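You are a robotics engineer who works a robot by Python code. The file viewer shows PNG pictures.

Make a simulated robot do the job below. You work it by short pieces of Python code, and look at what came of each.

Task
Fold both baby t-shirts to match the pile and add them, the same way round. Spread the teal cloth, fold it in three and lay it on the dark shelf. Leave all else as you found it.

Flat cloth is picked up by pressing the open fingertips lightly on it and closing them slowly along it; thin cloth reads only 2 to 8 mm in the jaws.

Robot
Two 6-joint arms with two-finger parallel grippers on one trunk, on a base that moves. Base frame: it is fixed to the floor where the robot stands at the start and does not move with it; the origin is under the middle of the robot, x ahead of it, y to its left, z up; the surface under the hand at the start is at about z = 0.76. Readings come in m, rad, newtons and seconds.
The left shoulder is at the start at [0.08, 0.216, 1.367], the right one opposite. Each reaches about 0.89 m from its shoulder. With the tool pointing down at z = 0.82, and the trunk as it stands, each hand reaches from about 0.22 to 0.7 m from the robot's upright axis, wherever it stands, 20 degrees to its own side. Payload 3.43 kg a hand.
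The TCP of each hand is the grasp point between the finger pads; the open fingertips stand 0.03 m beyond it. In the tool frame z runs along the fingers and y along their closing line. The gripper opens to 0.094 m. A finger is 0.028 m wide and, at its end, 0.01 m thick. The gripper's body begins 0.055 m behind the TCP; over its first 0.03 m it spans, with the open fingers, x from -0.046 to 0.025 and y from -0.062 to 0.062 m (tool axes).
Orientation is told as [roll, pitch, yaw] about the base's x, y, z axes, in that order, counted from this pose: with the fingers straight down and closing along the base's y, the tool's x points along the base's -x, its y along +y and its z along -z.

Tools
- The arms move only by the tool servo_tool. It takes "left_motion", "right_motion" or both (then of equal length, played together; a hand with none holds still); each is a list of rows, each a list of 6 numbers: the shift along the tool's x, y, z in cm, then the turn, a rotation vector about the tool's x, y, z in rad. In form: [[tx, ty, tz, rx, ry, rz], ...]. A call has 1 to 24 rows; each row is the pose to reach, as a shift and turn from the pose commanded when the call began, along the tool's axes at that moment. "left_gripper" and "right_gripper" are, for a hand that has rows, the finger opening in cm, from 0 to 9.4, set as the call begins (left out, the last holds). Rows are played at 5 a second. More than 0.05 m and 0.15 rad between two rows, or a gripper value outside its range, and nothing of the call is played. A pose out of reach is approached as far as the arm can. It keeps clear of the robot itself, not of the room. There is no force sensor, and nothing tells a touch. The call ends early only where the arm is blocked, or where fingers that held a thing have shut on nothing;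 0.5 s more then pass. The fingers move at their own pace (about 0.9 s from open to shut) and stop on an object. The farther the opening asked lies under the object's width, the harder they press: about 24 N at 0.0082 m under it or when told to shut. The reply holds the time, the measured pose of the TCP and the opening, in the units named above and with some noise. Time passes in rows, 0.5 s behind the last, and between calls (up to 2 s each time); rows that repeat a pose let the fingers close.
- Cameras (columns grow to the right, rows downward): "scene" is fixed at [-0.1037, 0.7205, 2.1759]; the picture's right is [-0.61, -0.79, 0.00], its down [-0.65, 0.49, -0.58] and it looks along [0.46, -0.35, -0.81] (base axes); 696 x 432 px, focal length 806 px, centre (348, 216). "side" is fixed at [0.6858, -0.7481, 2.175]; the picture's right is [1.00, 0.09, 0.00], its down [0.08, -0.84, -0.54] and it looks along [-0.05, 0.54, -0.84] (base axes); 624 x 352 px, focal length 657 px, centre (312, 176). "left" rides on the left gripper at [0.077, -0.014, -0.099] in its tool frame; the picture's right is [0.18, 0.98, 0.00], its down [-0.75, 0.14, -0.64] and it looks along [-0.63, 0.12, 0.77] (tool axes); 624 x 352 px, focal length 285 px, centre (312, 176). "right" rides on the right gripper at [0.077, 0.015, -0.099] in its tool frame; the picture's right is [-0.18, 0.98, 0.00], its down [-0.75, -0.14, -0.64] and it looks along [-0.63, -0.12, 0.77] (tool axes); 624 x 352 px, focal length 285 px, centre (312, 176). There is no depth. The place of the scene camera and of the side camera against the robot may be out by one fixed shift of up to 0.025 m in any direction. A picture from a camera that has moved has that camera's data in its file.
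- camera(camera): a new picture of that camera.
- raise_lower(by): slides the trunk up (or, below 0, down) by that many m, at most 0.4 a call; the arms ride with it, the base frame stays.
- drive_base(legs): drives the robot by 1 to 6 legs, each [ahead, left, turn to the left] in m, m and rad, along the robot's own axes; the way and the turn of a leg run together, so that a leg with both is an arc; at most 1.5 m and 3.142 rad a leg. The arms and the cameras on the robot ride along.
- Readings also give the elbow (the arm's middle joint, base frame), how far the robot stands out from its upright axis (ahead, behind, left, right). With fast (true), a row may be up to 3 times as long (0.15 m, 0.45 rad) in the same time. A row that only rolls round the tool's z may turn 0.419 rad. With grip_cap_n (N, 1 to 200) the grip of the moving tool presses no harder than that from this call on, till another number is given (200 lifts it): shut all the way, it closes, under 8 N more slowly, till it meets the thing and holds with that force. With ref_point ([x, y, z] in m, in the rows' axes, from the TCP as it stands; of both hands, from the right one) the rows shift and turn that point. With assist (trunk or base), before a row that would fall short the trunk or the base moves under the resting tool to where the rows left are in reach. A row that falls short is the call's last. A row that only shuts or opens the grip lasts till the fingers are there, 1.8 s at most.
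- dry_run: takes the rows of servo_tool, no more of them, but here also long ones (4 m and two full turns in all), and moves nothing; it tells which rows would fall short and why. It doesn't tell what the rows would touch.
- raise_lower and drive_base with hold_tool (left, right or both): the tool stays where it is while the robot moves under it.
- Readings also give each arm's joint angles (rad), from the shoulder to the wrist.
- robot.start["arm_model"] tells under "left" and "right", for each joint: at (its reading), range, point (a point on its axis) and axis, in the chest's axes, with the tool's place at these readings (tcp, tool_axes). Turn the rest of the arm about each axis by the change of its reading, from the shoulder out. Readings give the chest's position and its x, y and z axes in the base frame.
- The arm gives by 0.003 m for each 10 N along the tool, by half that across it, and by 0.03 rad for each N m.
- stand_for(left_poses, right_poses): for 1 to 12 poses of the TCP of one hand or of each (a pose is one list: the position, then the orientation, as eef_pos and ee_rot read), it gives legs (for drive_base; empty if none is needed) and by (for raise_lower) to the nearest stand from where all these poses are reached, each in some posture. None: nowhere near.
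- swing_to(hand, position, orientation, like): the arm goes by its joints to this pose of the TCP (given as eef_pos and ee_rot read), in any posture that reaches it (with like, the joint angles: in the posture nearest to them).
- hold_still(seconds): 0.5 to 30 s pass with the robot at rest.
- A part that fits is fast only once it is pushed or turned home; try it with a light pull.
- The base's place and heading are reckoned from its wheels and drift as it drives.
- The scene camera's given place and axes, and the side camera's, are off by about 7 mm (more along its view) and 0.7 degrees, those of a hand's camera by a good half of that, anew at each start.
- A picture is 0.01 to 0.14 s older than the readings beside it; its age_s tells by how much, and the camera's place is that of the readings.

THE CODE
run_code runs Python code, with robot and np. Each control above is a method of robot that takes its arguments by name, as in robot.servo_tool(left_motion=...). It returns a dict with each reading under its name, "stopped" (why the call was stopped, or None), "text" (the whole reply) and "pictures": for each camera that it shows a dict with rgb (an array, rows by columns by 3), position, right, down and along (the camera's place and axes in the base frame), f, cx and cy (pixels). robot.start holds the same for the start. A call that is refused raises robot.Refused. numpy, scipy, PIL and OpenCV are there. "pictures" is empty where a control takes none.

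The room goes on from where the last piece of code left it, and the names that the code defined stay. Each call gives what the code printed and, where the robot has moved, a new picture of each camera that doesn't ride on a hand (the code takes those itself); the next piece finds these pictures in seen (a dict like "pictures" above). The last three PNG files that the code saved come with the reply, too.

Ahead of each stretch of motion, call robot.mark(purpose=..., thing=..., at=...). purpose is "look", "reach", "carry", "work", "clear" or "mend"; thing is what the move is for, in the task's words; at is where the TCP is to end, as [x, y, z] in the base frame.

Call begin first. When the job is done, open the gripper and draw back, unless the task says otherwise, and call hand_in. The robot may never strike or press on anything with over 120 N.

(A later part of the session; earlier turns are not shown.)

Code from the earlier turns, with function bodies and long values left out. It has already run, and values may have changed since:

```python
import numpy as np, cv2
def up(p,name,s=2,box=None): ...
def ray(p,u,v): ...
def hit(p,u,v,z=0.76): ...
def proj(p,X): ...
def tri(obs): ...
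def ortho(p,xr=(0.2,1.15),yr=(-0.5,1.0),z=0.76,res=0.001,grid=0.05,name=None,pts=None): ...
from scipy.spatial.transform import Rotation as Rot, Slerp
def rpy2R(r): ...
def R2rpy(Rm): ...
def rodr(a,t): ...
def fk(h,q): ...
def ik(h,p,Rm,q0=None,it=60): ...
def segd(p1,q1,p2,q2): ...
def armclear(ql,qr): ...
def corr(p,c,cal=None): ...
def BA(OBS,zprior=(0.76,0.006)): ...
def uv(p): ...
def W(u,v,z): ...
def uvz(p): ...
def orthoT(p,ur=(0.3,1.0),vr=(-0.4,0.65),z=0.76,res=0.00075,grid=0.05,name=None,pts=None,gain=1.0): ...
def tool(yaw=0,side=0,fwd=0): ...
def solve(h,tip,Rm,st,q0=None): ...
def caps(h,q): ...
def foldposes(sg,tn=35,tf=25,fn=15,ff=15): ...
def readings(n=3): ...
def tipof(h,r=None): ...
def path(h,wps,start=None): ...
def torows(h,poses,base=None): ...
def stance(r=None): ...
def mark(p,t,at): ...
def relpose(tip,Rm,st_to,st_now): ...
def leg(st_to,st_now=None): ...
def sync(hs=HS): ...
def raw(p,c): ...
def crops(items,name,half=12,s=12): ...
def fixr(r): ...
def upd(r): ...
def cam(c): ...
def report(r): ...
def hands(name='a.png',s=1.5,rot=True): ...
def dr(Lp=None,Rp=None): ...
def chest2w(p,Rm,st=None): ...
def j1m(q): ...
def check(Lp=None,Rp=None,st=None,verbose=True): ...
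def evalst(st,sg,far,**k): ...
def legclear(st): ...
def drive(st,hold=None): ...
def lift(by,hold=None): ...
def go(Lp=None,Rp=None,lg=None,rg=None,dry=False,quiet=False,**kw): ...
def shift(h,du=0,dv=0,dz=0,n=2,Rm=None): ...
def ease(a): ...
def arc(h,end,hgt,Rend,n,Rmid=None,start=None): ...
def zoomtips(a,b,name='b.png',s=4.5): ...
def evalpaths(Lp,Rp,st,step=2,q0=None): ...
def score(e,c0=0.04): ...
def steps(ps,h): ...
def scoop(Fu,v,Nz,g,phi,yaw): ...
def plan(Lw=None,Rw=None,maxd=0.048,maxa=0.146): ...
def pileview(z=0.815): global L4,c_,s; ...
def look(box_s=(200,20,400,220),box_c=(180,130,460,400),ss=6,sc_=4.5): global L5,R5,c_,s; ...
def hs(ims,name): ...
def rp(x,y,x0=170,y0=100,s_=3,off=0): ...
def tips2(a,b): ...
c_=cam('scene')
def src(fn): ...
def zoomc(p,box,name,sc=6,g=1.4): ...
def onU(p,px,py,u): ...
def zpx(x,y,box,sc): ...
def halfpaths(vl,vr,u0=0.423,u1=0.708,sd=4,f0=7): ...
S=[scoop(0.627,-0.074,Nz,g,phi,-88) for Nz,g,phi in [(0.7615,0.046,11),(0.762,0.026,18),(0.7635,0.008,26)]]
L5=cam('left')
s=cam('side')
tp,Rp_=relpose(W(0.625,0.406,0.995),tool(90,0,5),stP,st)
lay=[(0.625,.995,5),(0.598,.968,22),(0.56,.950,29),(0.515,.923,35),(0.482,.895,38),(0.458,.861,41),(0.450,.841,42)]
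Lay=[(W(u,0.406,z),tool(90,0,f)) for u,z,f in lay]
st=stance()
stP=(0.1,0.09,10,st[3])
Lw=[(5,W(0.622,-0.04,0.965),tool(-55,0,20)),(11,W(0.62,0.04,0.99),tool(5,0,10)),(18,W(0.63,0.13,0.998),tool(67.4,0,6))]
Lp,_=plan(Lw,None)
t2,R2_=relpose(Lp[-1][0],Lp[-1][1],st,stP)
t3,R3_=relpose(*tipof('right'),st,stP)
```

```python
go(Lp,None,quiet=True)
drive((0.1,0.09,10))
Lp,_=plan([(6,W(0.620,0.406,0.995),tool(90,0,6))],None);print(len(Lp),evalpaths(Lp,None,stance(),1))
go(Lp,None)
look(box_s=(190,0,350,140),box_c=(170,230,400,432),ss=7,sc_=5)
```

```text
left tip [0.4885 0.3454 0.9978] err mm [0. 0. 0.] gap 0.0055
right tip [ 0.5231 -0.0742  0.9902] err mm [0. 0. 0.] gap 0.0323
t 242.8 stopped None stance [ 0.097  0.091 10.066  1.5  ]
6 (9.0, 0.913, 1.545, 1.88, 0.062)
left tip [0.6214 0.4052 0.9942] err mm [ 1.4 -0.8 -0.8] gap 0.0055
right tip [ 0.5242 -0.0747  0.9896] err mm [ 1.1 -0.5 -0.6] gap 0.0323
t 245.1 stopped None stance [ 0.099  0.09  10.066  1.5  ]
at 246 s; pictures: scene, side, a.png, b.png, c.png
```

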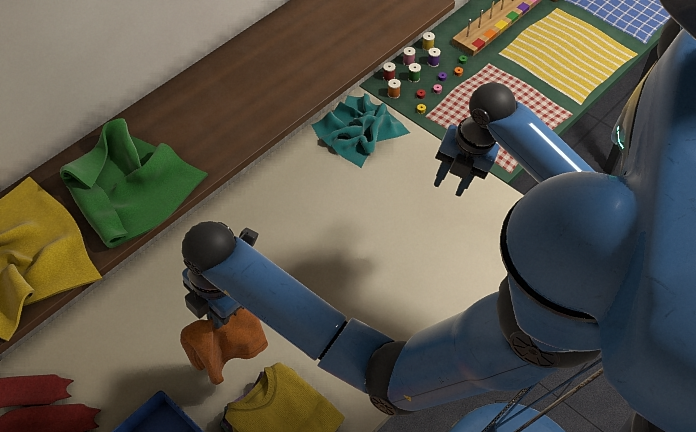

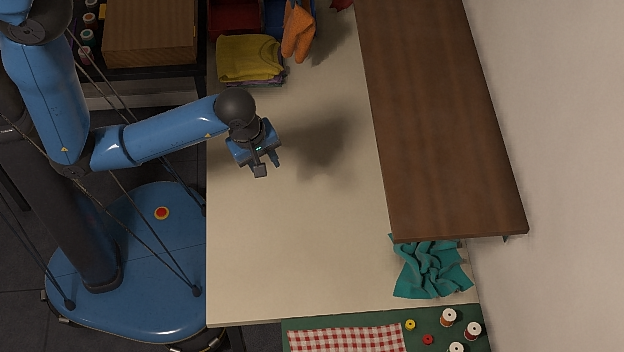

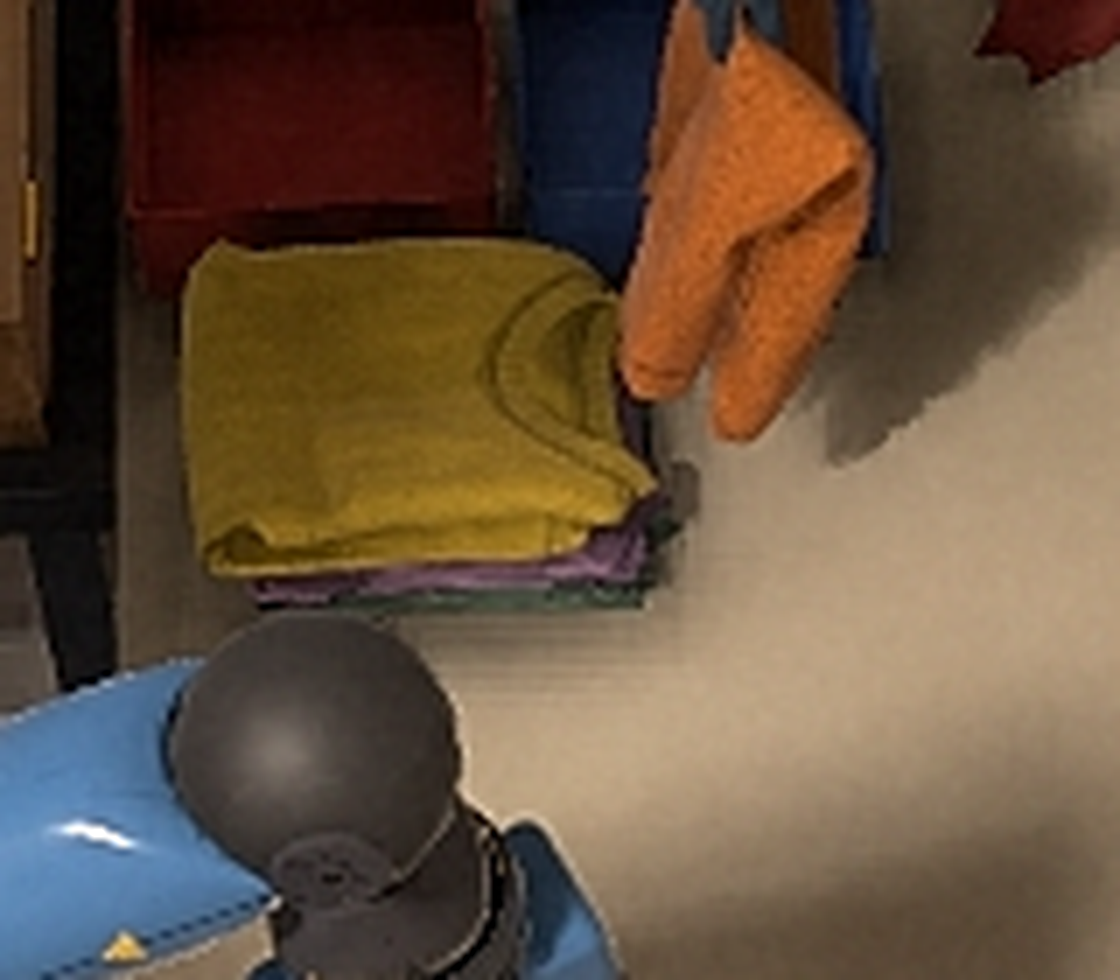

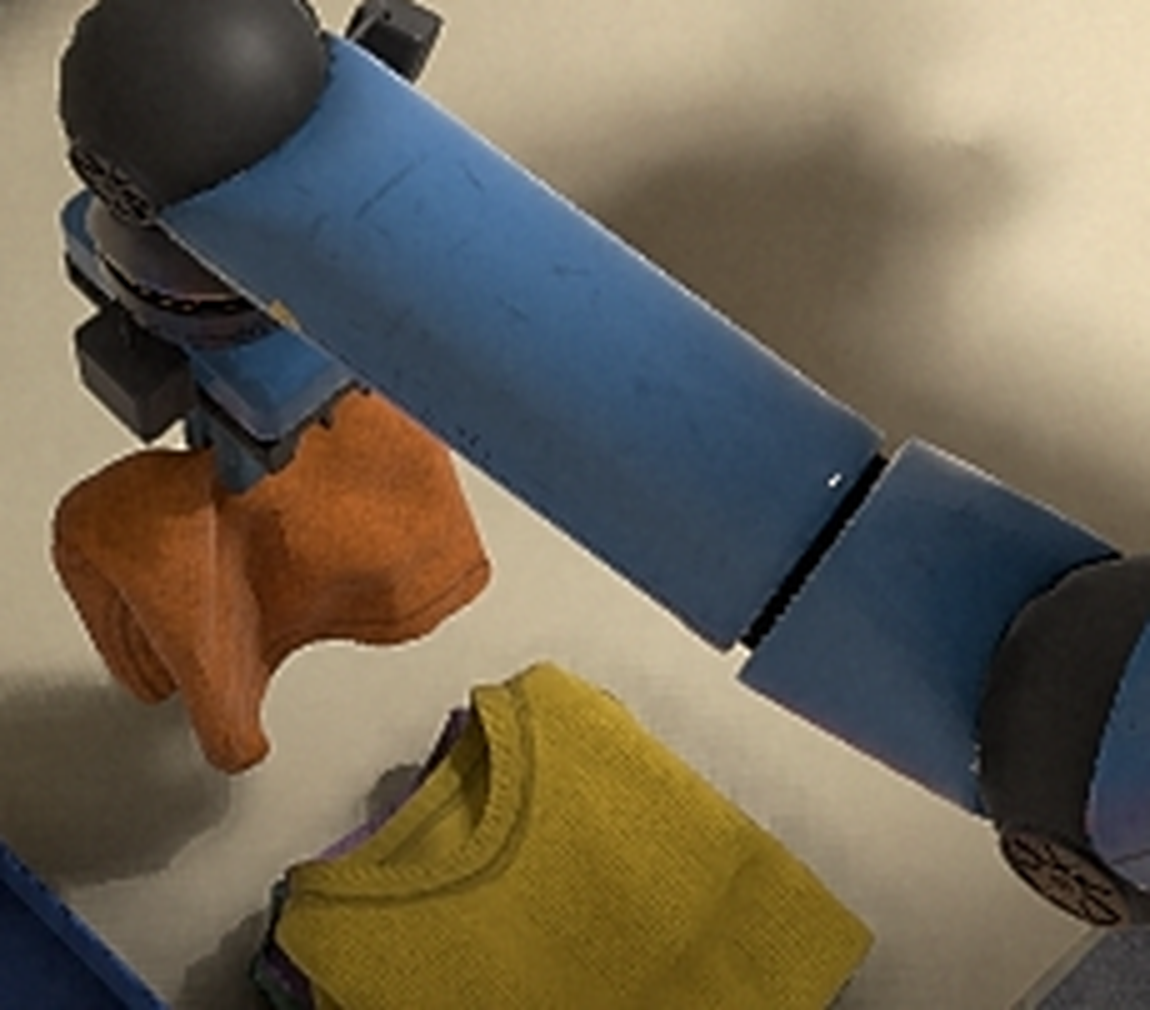

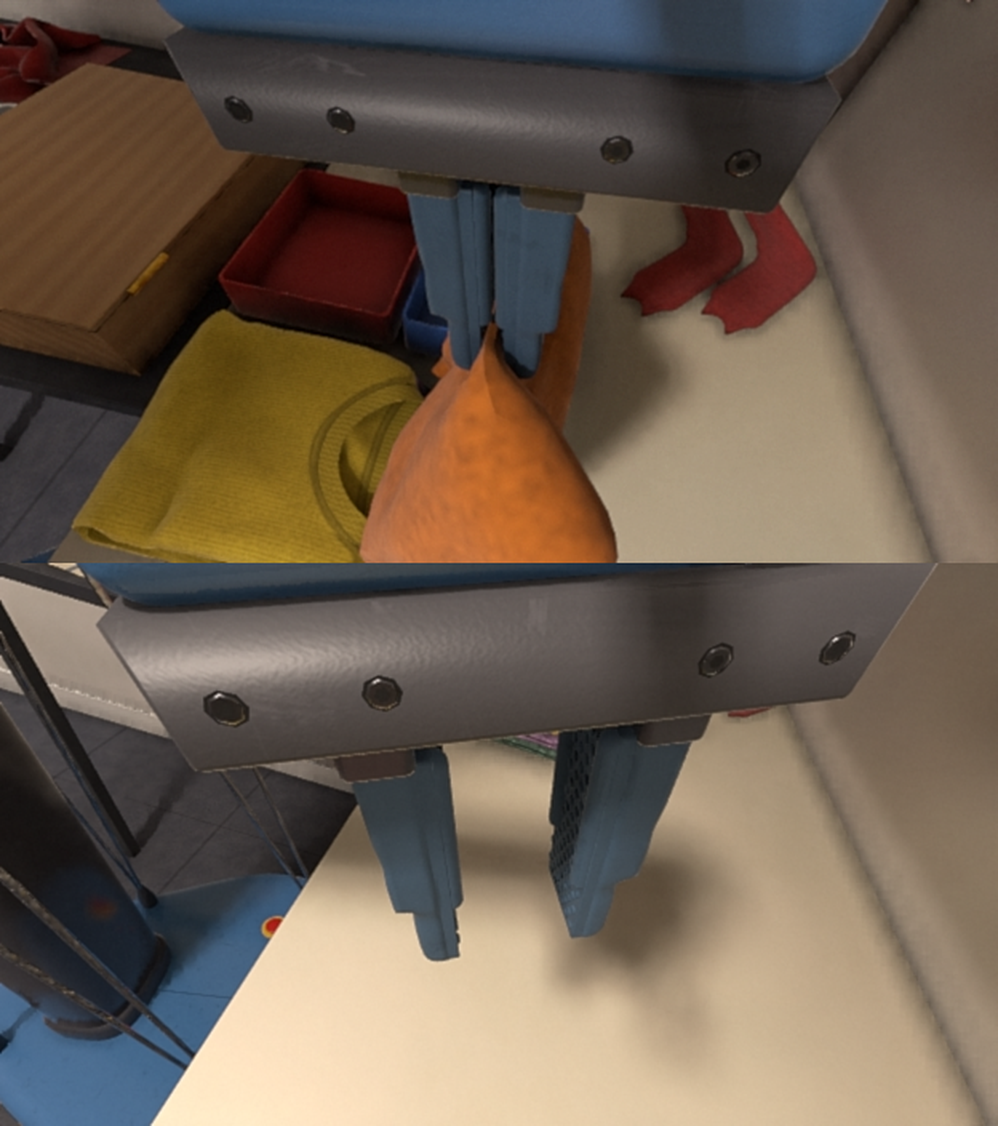

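```python
print(uvz(tri([(s,282.1,57.1),(c_,268,344)])[0]) if isinstance(tri([(s,282.1,57.1),(c_,268,344)]),tuple) else uvz(tri([(s,282.1,57.1),(c_,268,344)])))
Lw=[(3,W(0.598,0.406,0.968),tool(90,0,22)),(5,W(0.56,0.406,0.950),tool(90,0,29)),(8,W(0.515,0.406,0.923),tool(90,0,35))]
Lp,_=plan(Lw,None);print(len(Lp),evalpaths(Lp,None,stance(),1))
go(Lp,None)
look(box_s=(190,0,350,140),box_c=(170,230,400,432),ss=7,sc_=5)
```

```text
[0.5824 0.3402 0.8756]
8 (9.0, 0.937, 1.6, 1.719, 0.072)
left tip [0.5158 0.4052 0.9226] err mm [ 0.8 -0.8 -0.4] gap 0.0055
right tip [ 0.5241 -0.0748  0.9897] err mm [ 1.  -0.5 -0.5] gap 0.0323
t 248.5 stopped None stance [ 0.098  0.09  10.06   1.5  ]
at 249 s; pictures: scene, side, a.png, b.png, c.png
```

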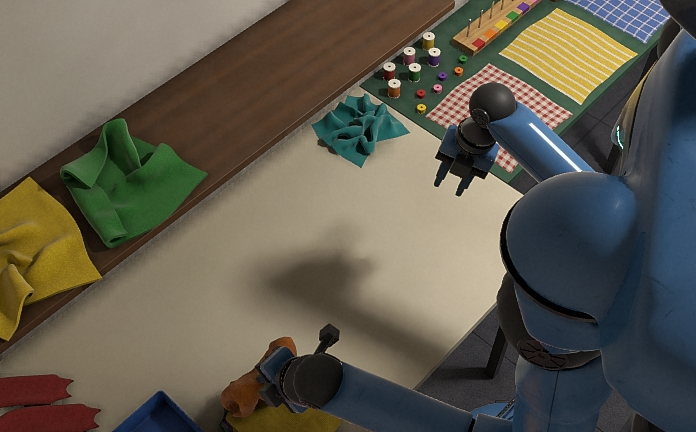

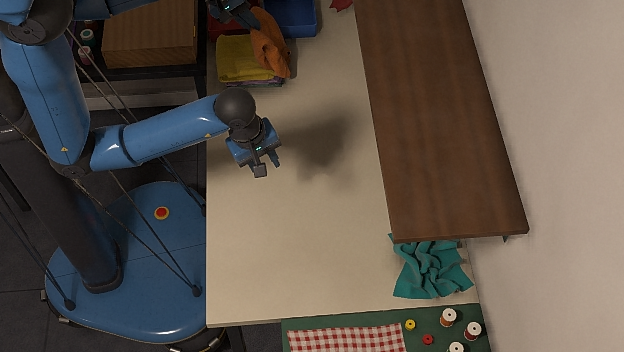

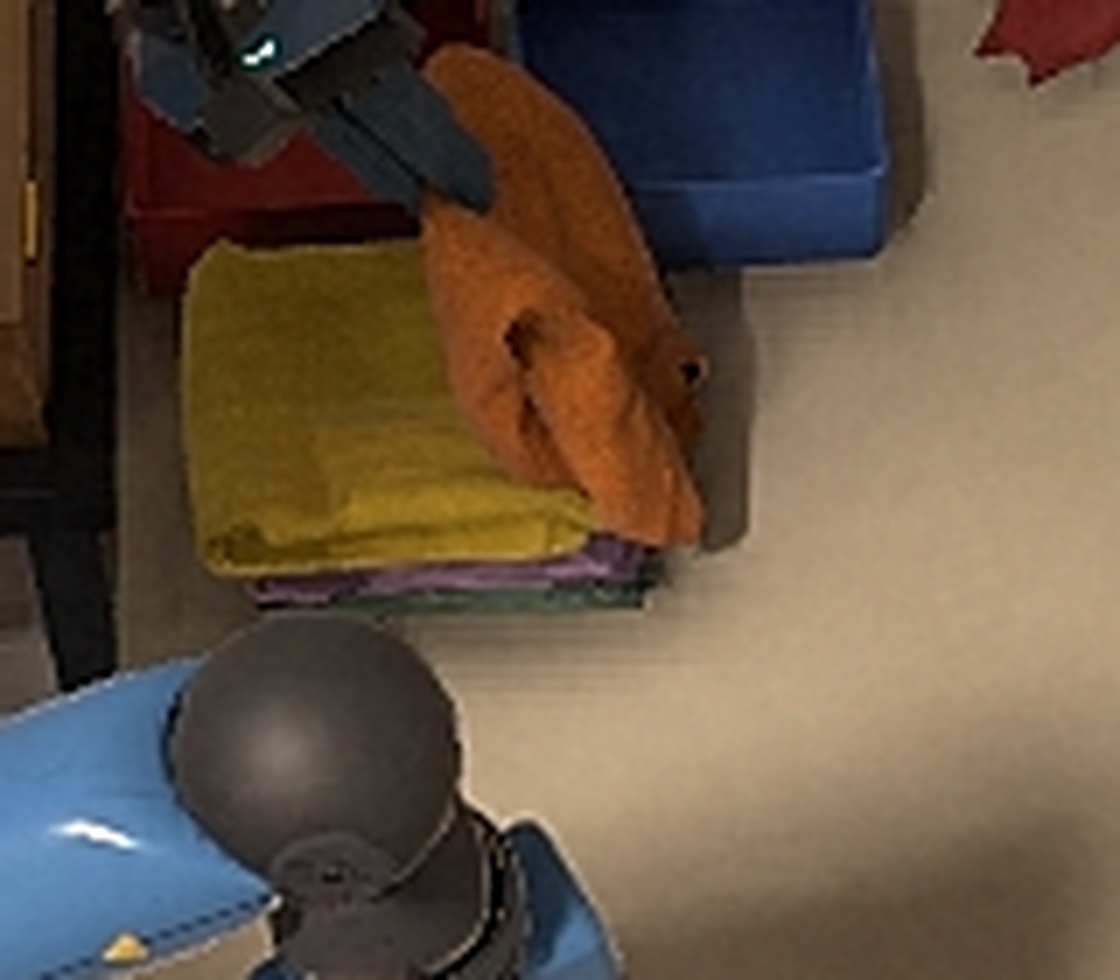

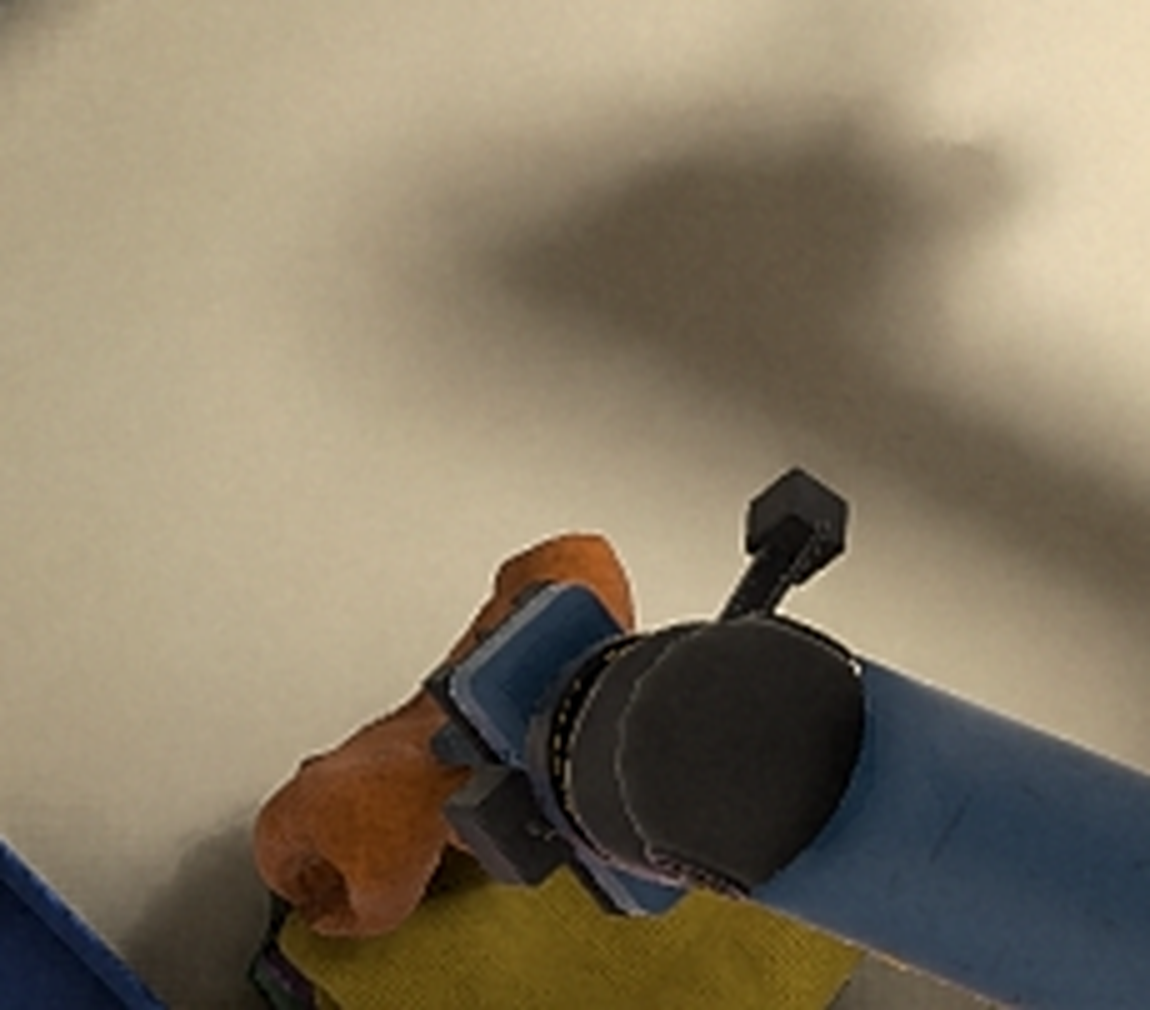

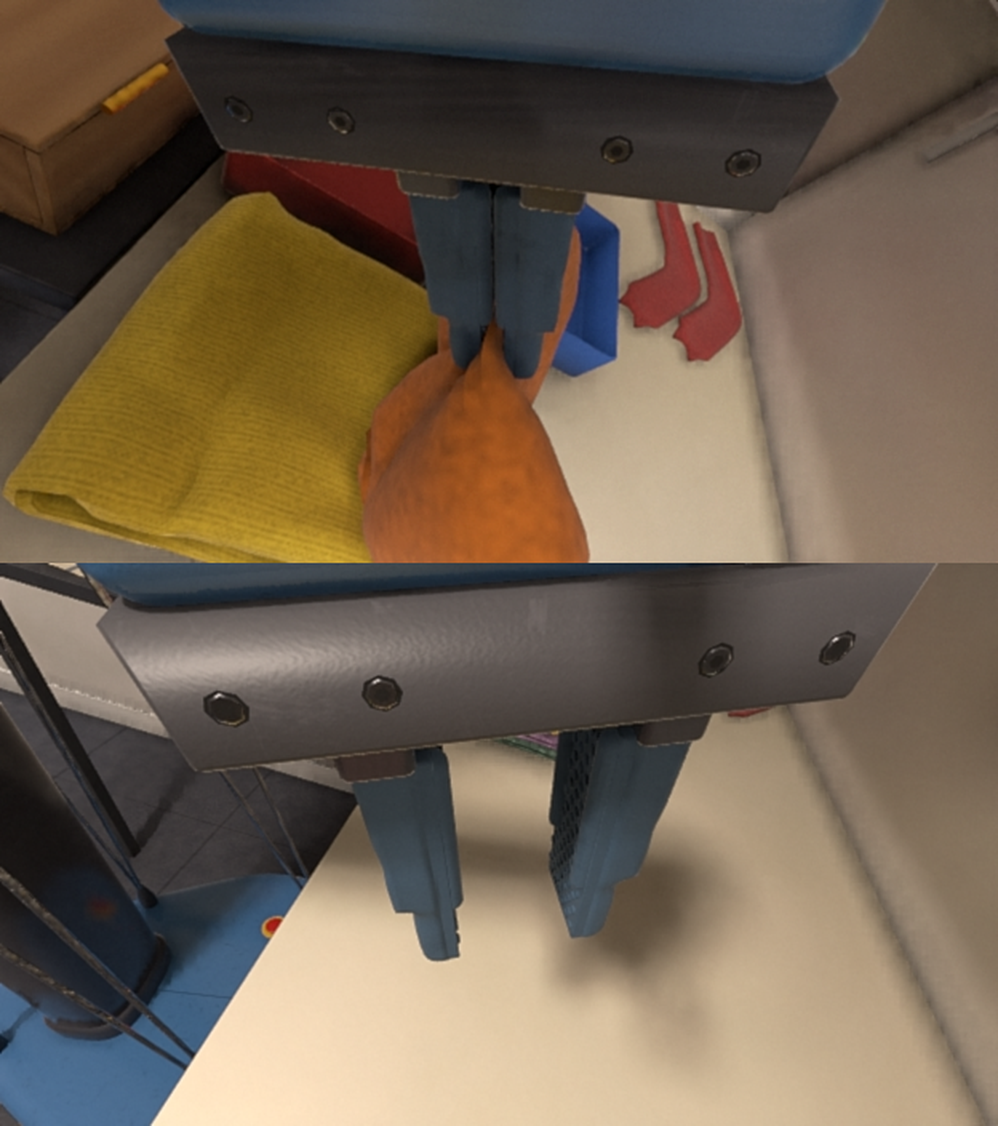

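```python
zoomc(L5,(150,170,400,352),'a.png',5,1.5)
import cv2
def sharp(p,box,name,sc=12,g=1.6,n=1):
    im=p['rgb'][box[1]:box[3],box[0]:box[2]].astype(np.float32)
    im=cv2.resize(im,None,fx=sc,fy=sc,interpolation=cv2.INTER_CUBIC)
    from PIL import Image
    Image.fromarray(np.clip(im*g,0,255).astype(np.uint8)).save(name)
def avg(name,n=6):
    ps=[cam(name) for _ in range(n)];p=dict(ps[0]);p['rgb']=np.mean([q['rgb'].astype(float) for q in ps],axis=0);return p
sa=avg('side',4)
sharp(sa,(230,10,310,95),'b.png',12,1.8)
```

```text
at 249 s; pictures: a.png, b.png
```

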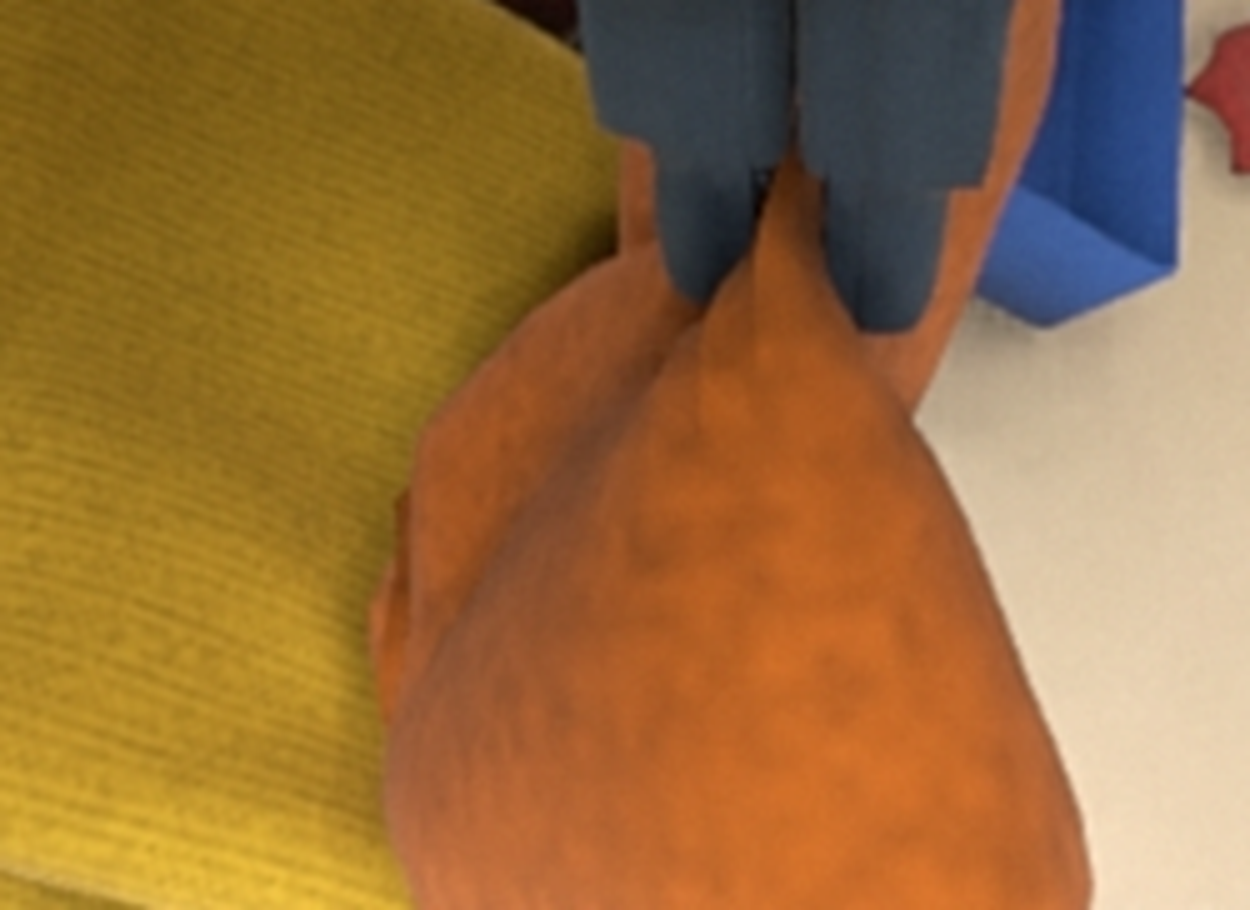

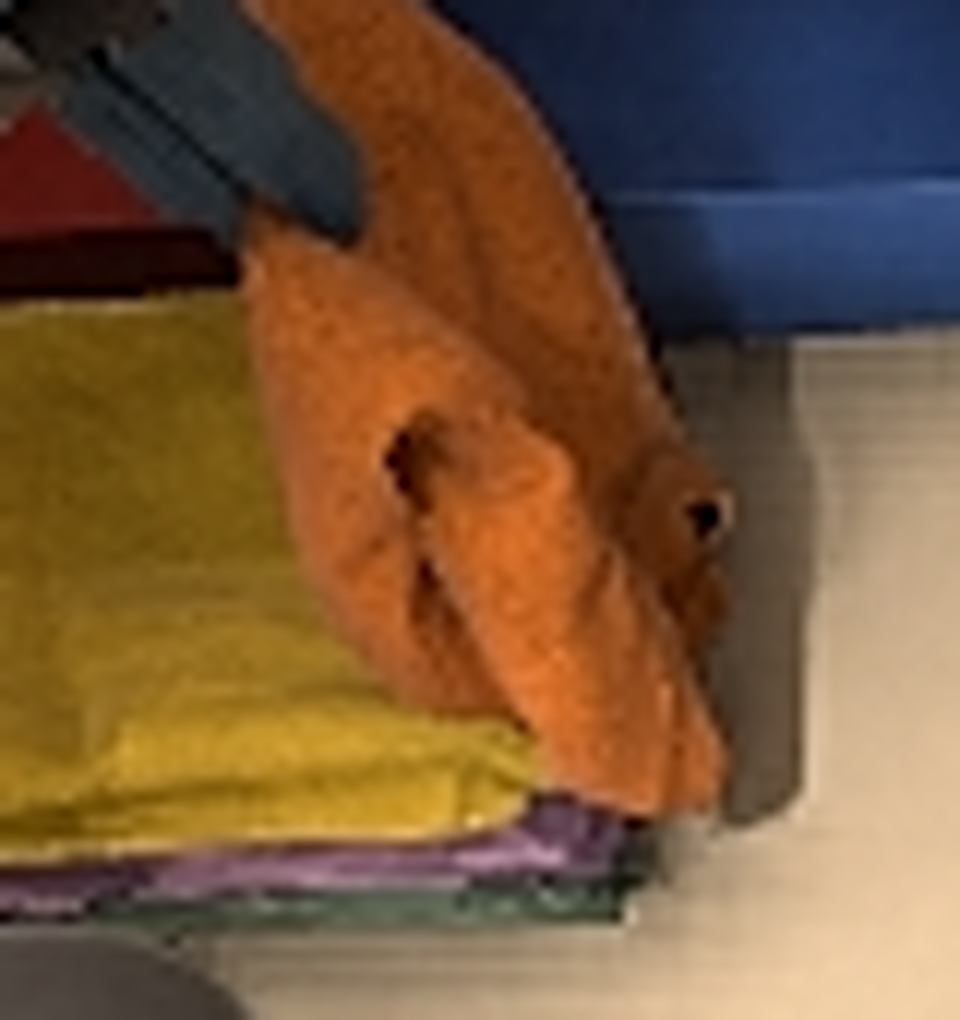

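```python
Lw=[(3,W(0.478,0.406,0.897),tool(90,0,38)),(6,W(0.452,0.406,0.863),tool(90,0,41)),(9,W(0.443,0.406,0.841),tool(90,0,42))]
Lp,_=plan(Lw,None);print(len(Lp),evalpaths(Lp,None,stance(),1))
go(Lp,None)
look(box_s=(190,0,350,140),box_c=(170,230,400,432),ss=7,sc_=5)
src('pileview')
```

```text
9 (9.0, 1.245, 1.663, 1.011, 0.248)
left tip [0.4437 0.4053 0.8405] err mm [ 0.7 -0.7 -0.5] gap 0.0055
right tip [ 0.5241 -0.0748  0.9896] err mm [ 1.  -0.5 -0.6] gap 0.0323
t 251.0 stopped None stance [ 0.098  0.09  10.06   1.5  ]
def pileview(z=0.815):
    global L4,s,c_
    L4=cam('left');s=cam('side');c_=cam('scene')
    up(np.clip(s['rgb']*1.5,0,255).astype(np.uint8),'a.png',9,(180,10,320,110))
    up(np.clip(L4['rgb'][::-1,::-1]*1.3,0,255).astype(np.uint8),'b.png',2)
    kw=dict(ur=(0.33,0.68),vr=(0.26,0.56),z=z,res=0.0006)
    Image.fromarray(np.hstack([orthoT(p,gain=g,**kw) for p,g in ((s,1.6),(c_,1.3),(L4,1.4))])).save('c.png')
at 253 s; pictures: scene, side, a.png, b.png, c.png
```

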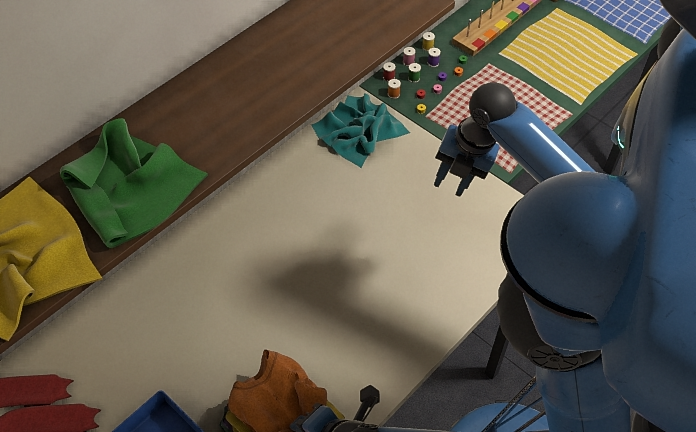

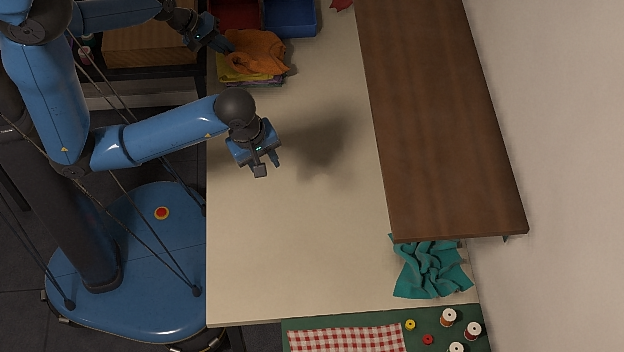

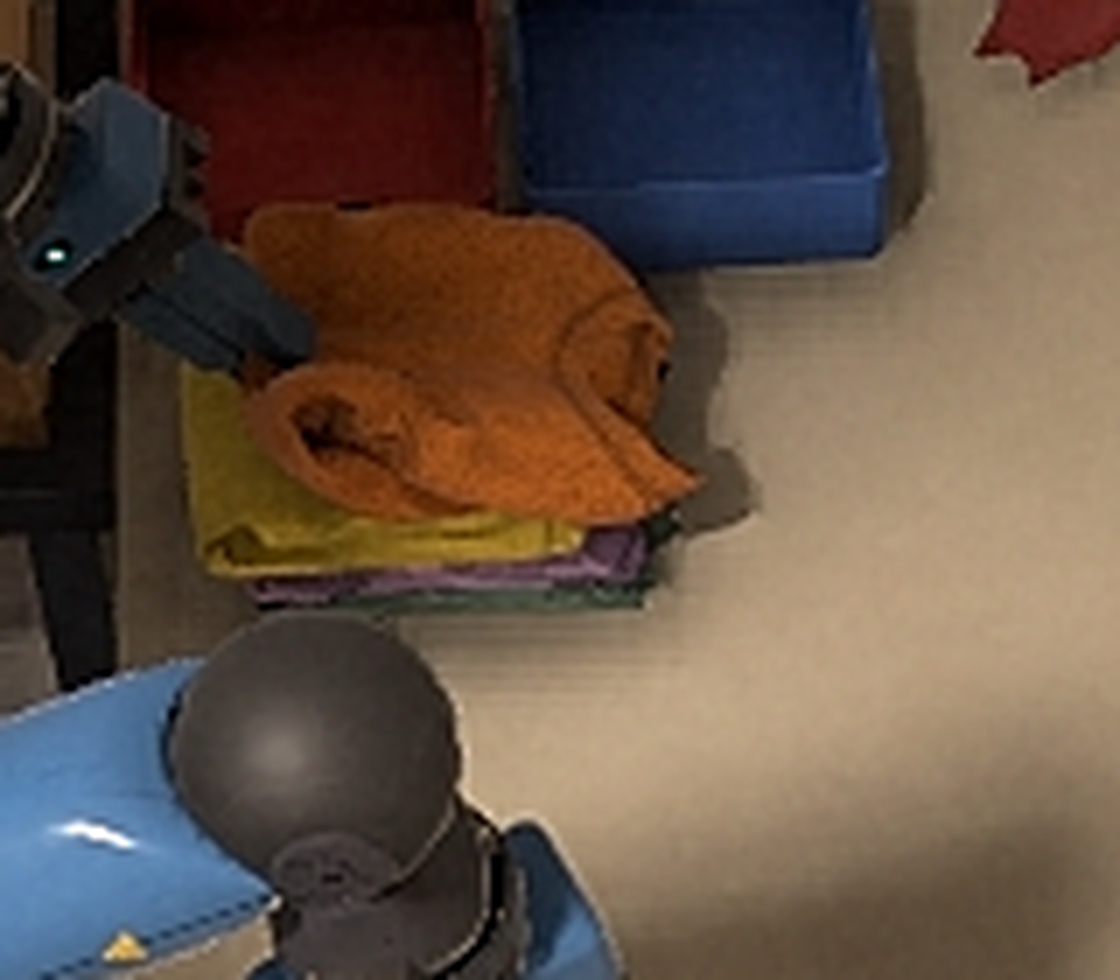

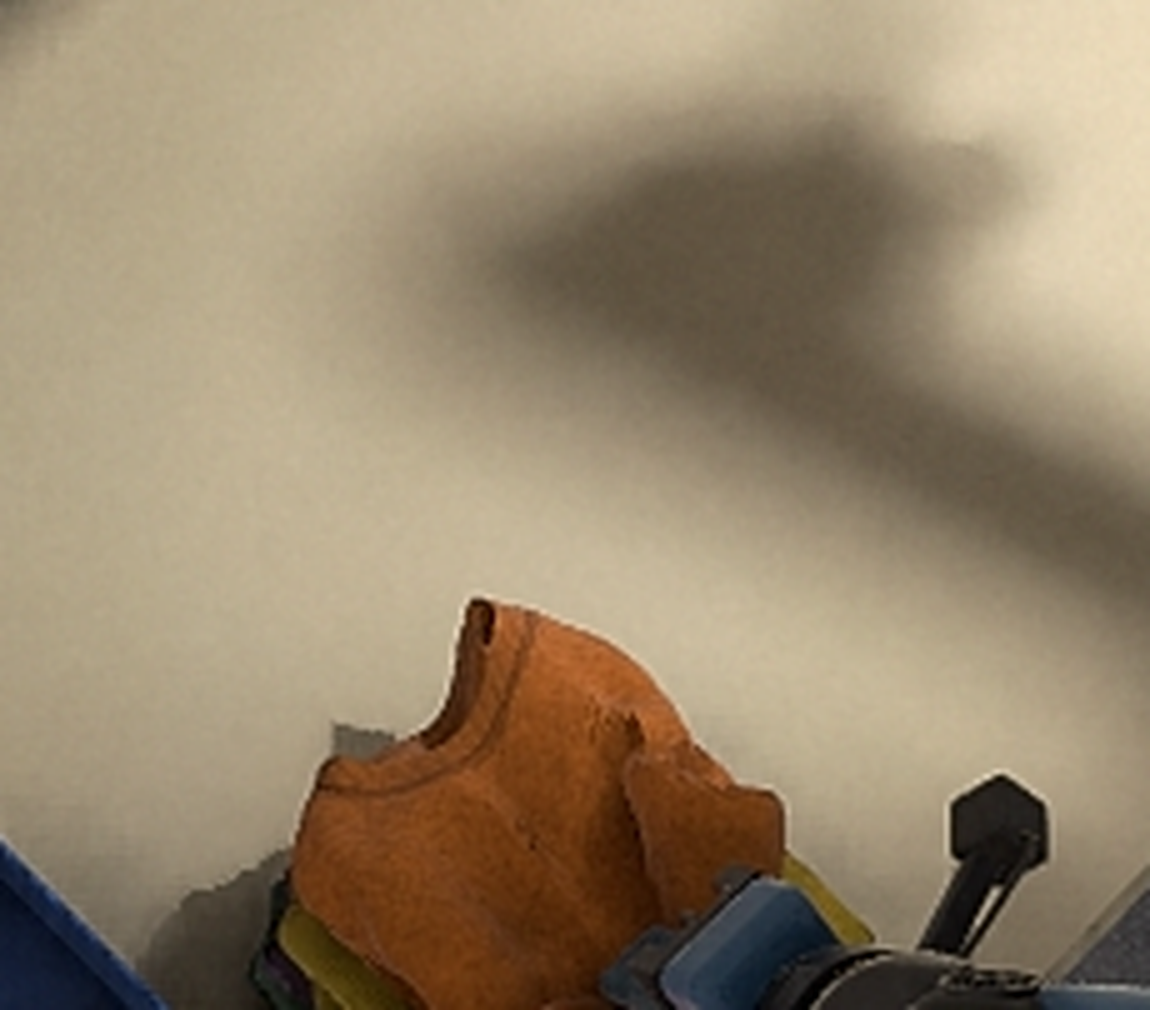

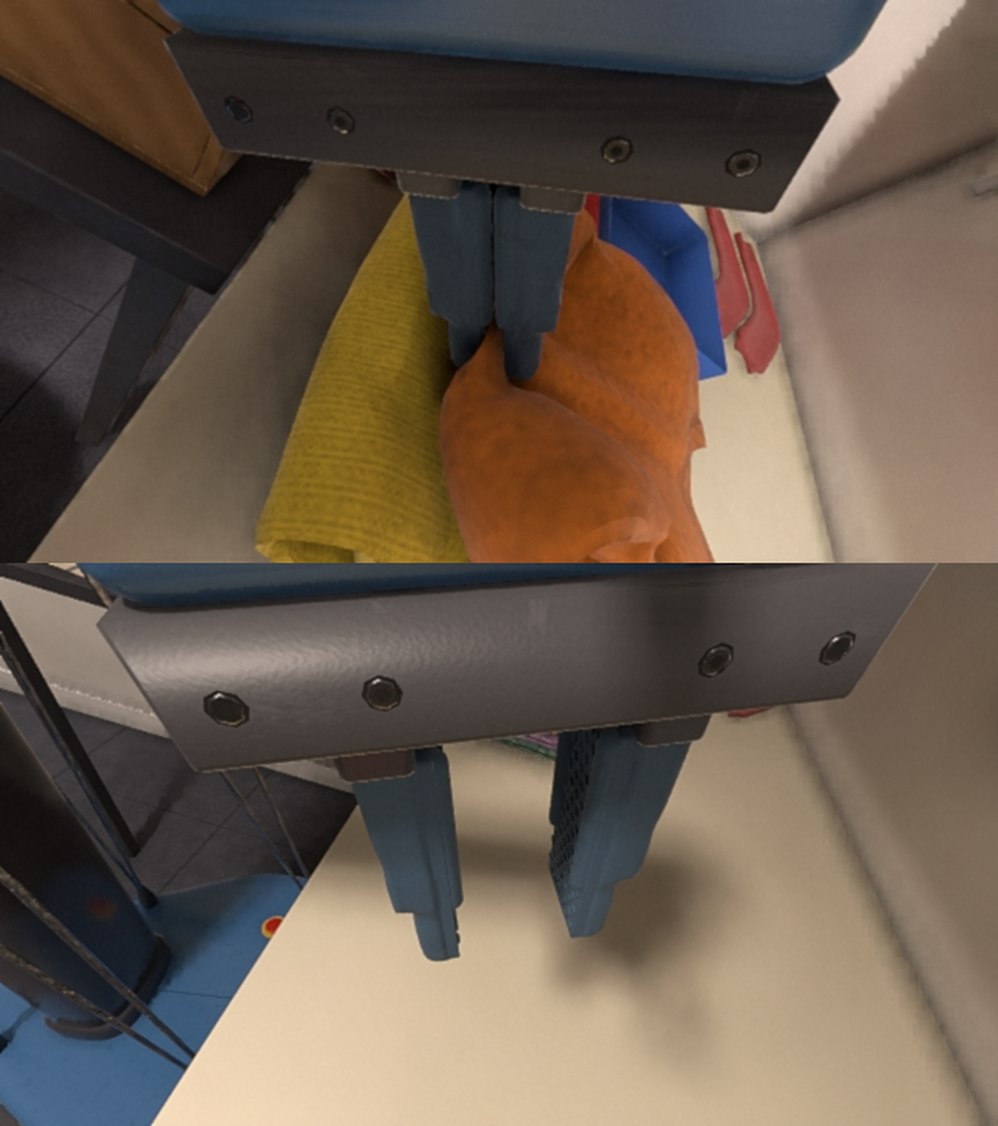

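```python
pileview(0.84)
def T3(o):
    r_=tri(o);return np.round(uvz(r_[0] if isinstance(r_,tuple) else r_),4)
print('right collar tip',T3([(s,190+697/7,485/7),(c_,170+482/5,230+598/5)]))
print('left collar tip',T3([(s,190+668/7,330/7),(c_,170+325/5,230+762/5)]))
```

```text
right collar tip [0.5987 0.3368 0.8285]
left collar tip [0.5932 0.42   0.8269]
at 256 s; pictures: a.png, b.png, c.png
```

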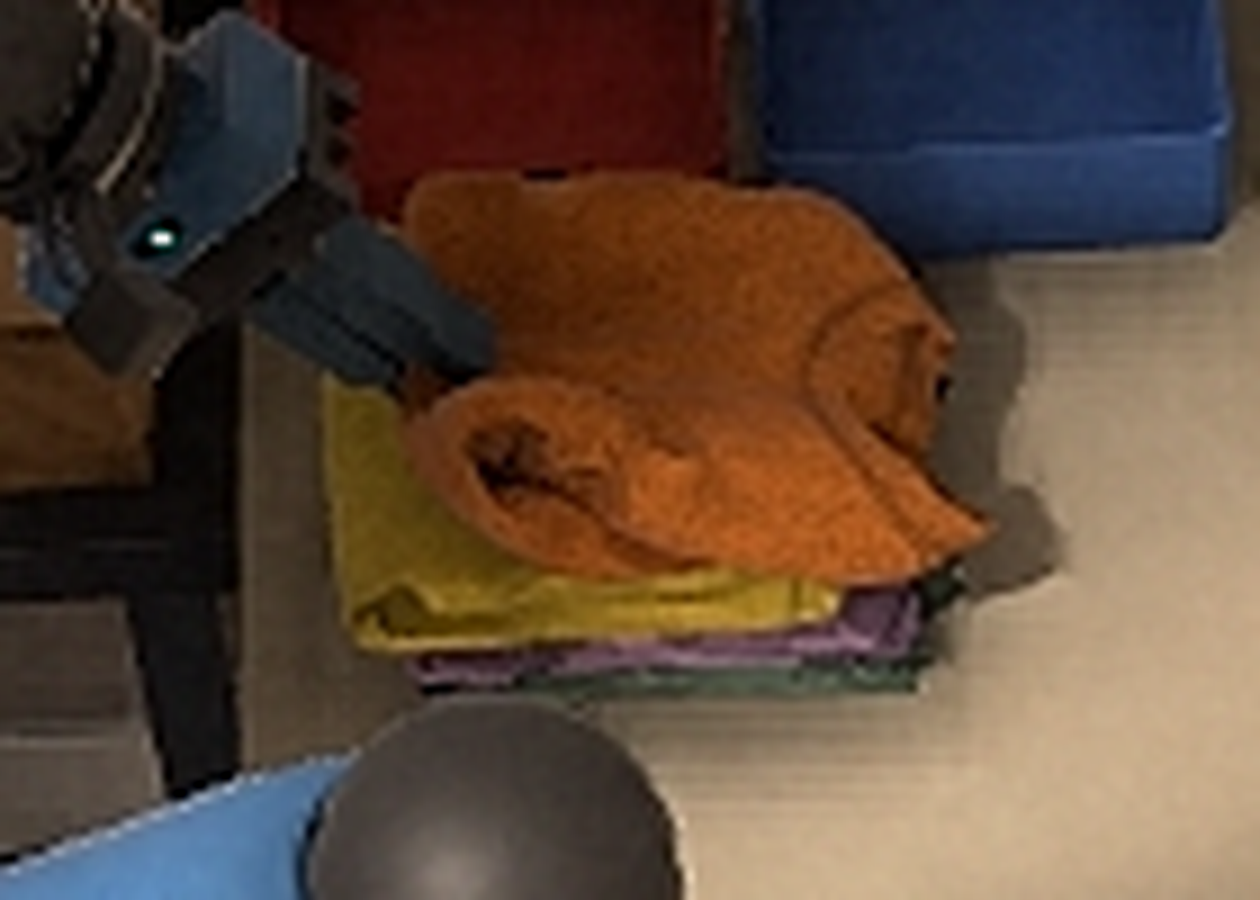

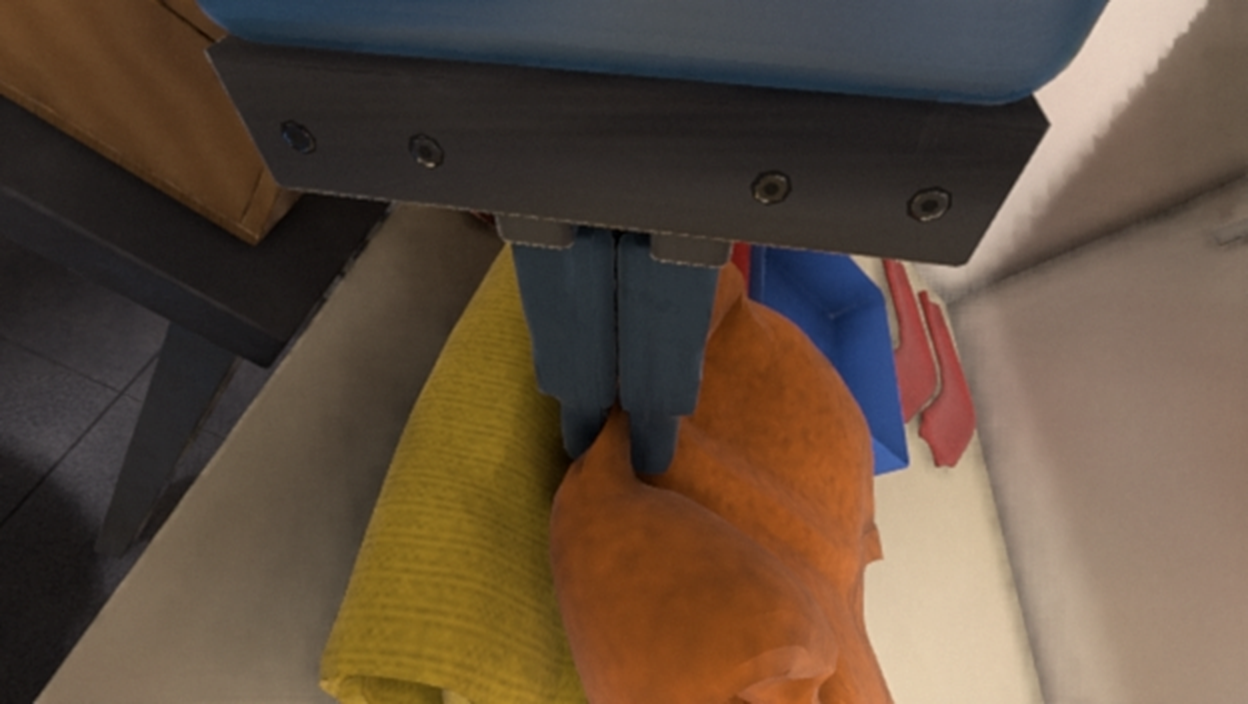

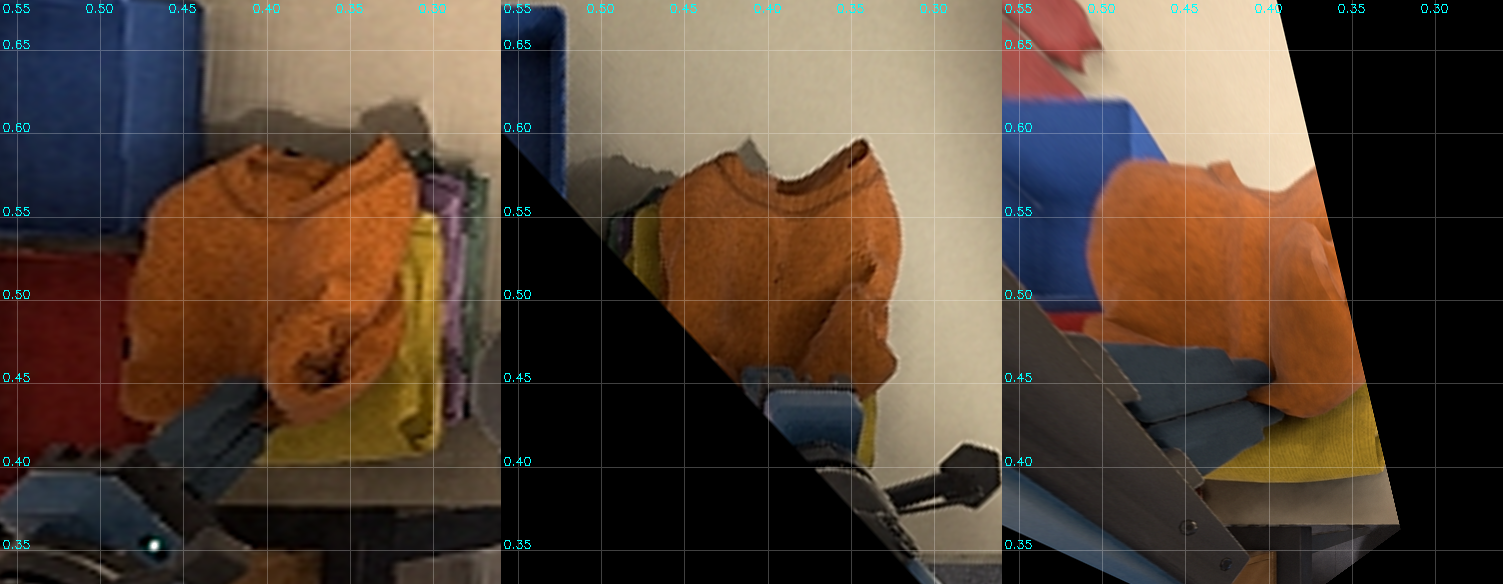

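```python
Rz=lambda a:Rot.from_euler('z',a,degrees=True).as_matrix()
Lw=[(4,W(0.431,0.411,0.841),Rz(7)@tool(90,0,41))]
Lp,_=plan(Lw,None);o=check(Lp,None,stance())
go(Lp,None)
pileview(0.84)
```

```text
ik bad [] | arm clear 0 (np.float64(0.279), 'upper', 'upper') | shelf 0.175 | end q [ 0.33 -0.46  0.    1.69  0.45 -0.6   0.9 ] [ 0.12 -0.22  0.    2.17  0.07 -1.75 -1.89]
   chest margin L 1.38 R 1.17 max|j6| 0.66 1.75 min elbow 1.67 2.17
left tip [0.4324 0.4105 0.8411] err mm [ 1.4 -0.5  0.1] gap 0.0055
right tip [ 0.5241 -0.0748  0.9896] err mm [ 1.1 -0.6 -0.6] gap 0.0323
t 256.8 stopped None stance [ 0.099  0.09  10.06   1.5  ]
at 258 s; pictures: scene, side, a.png, b.png, c.png
```

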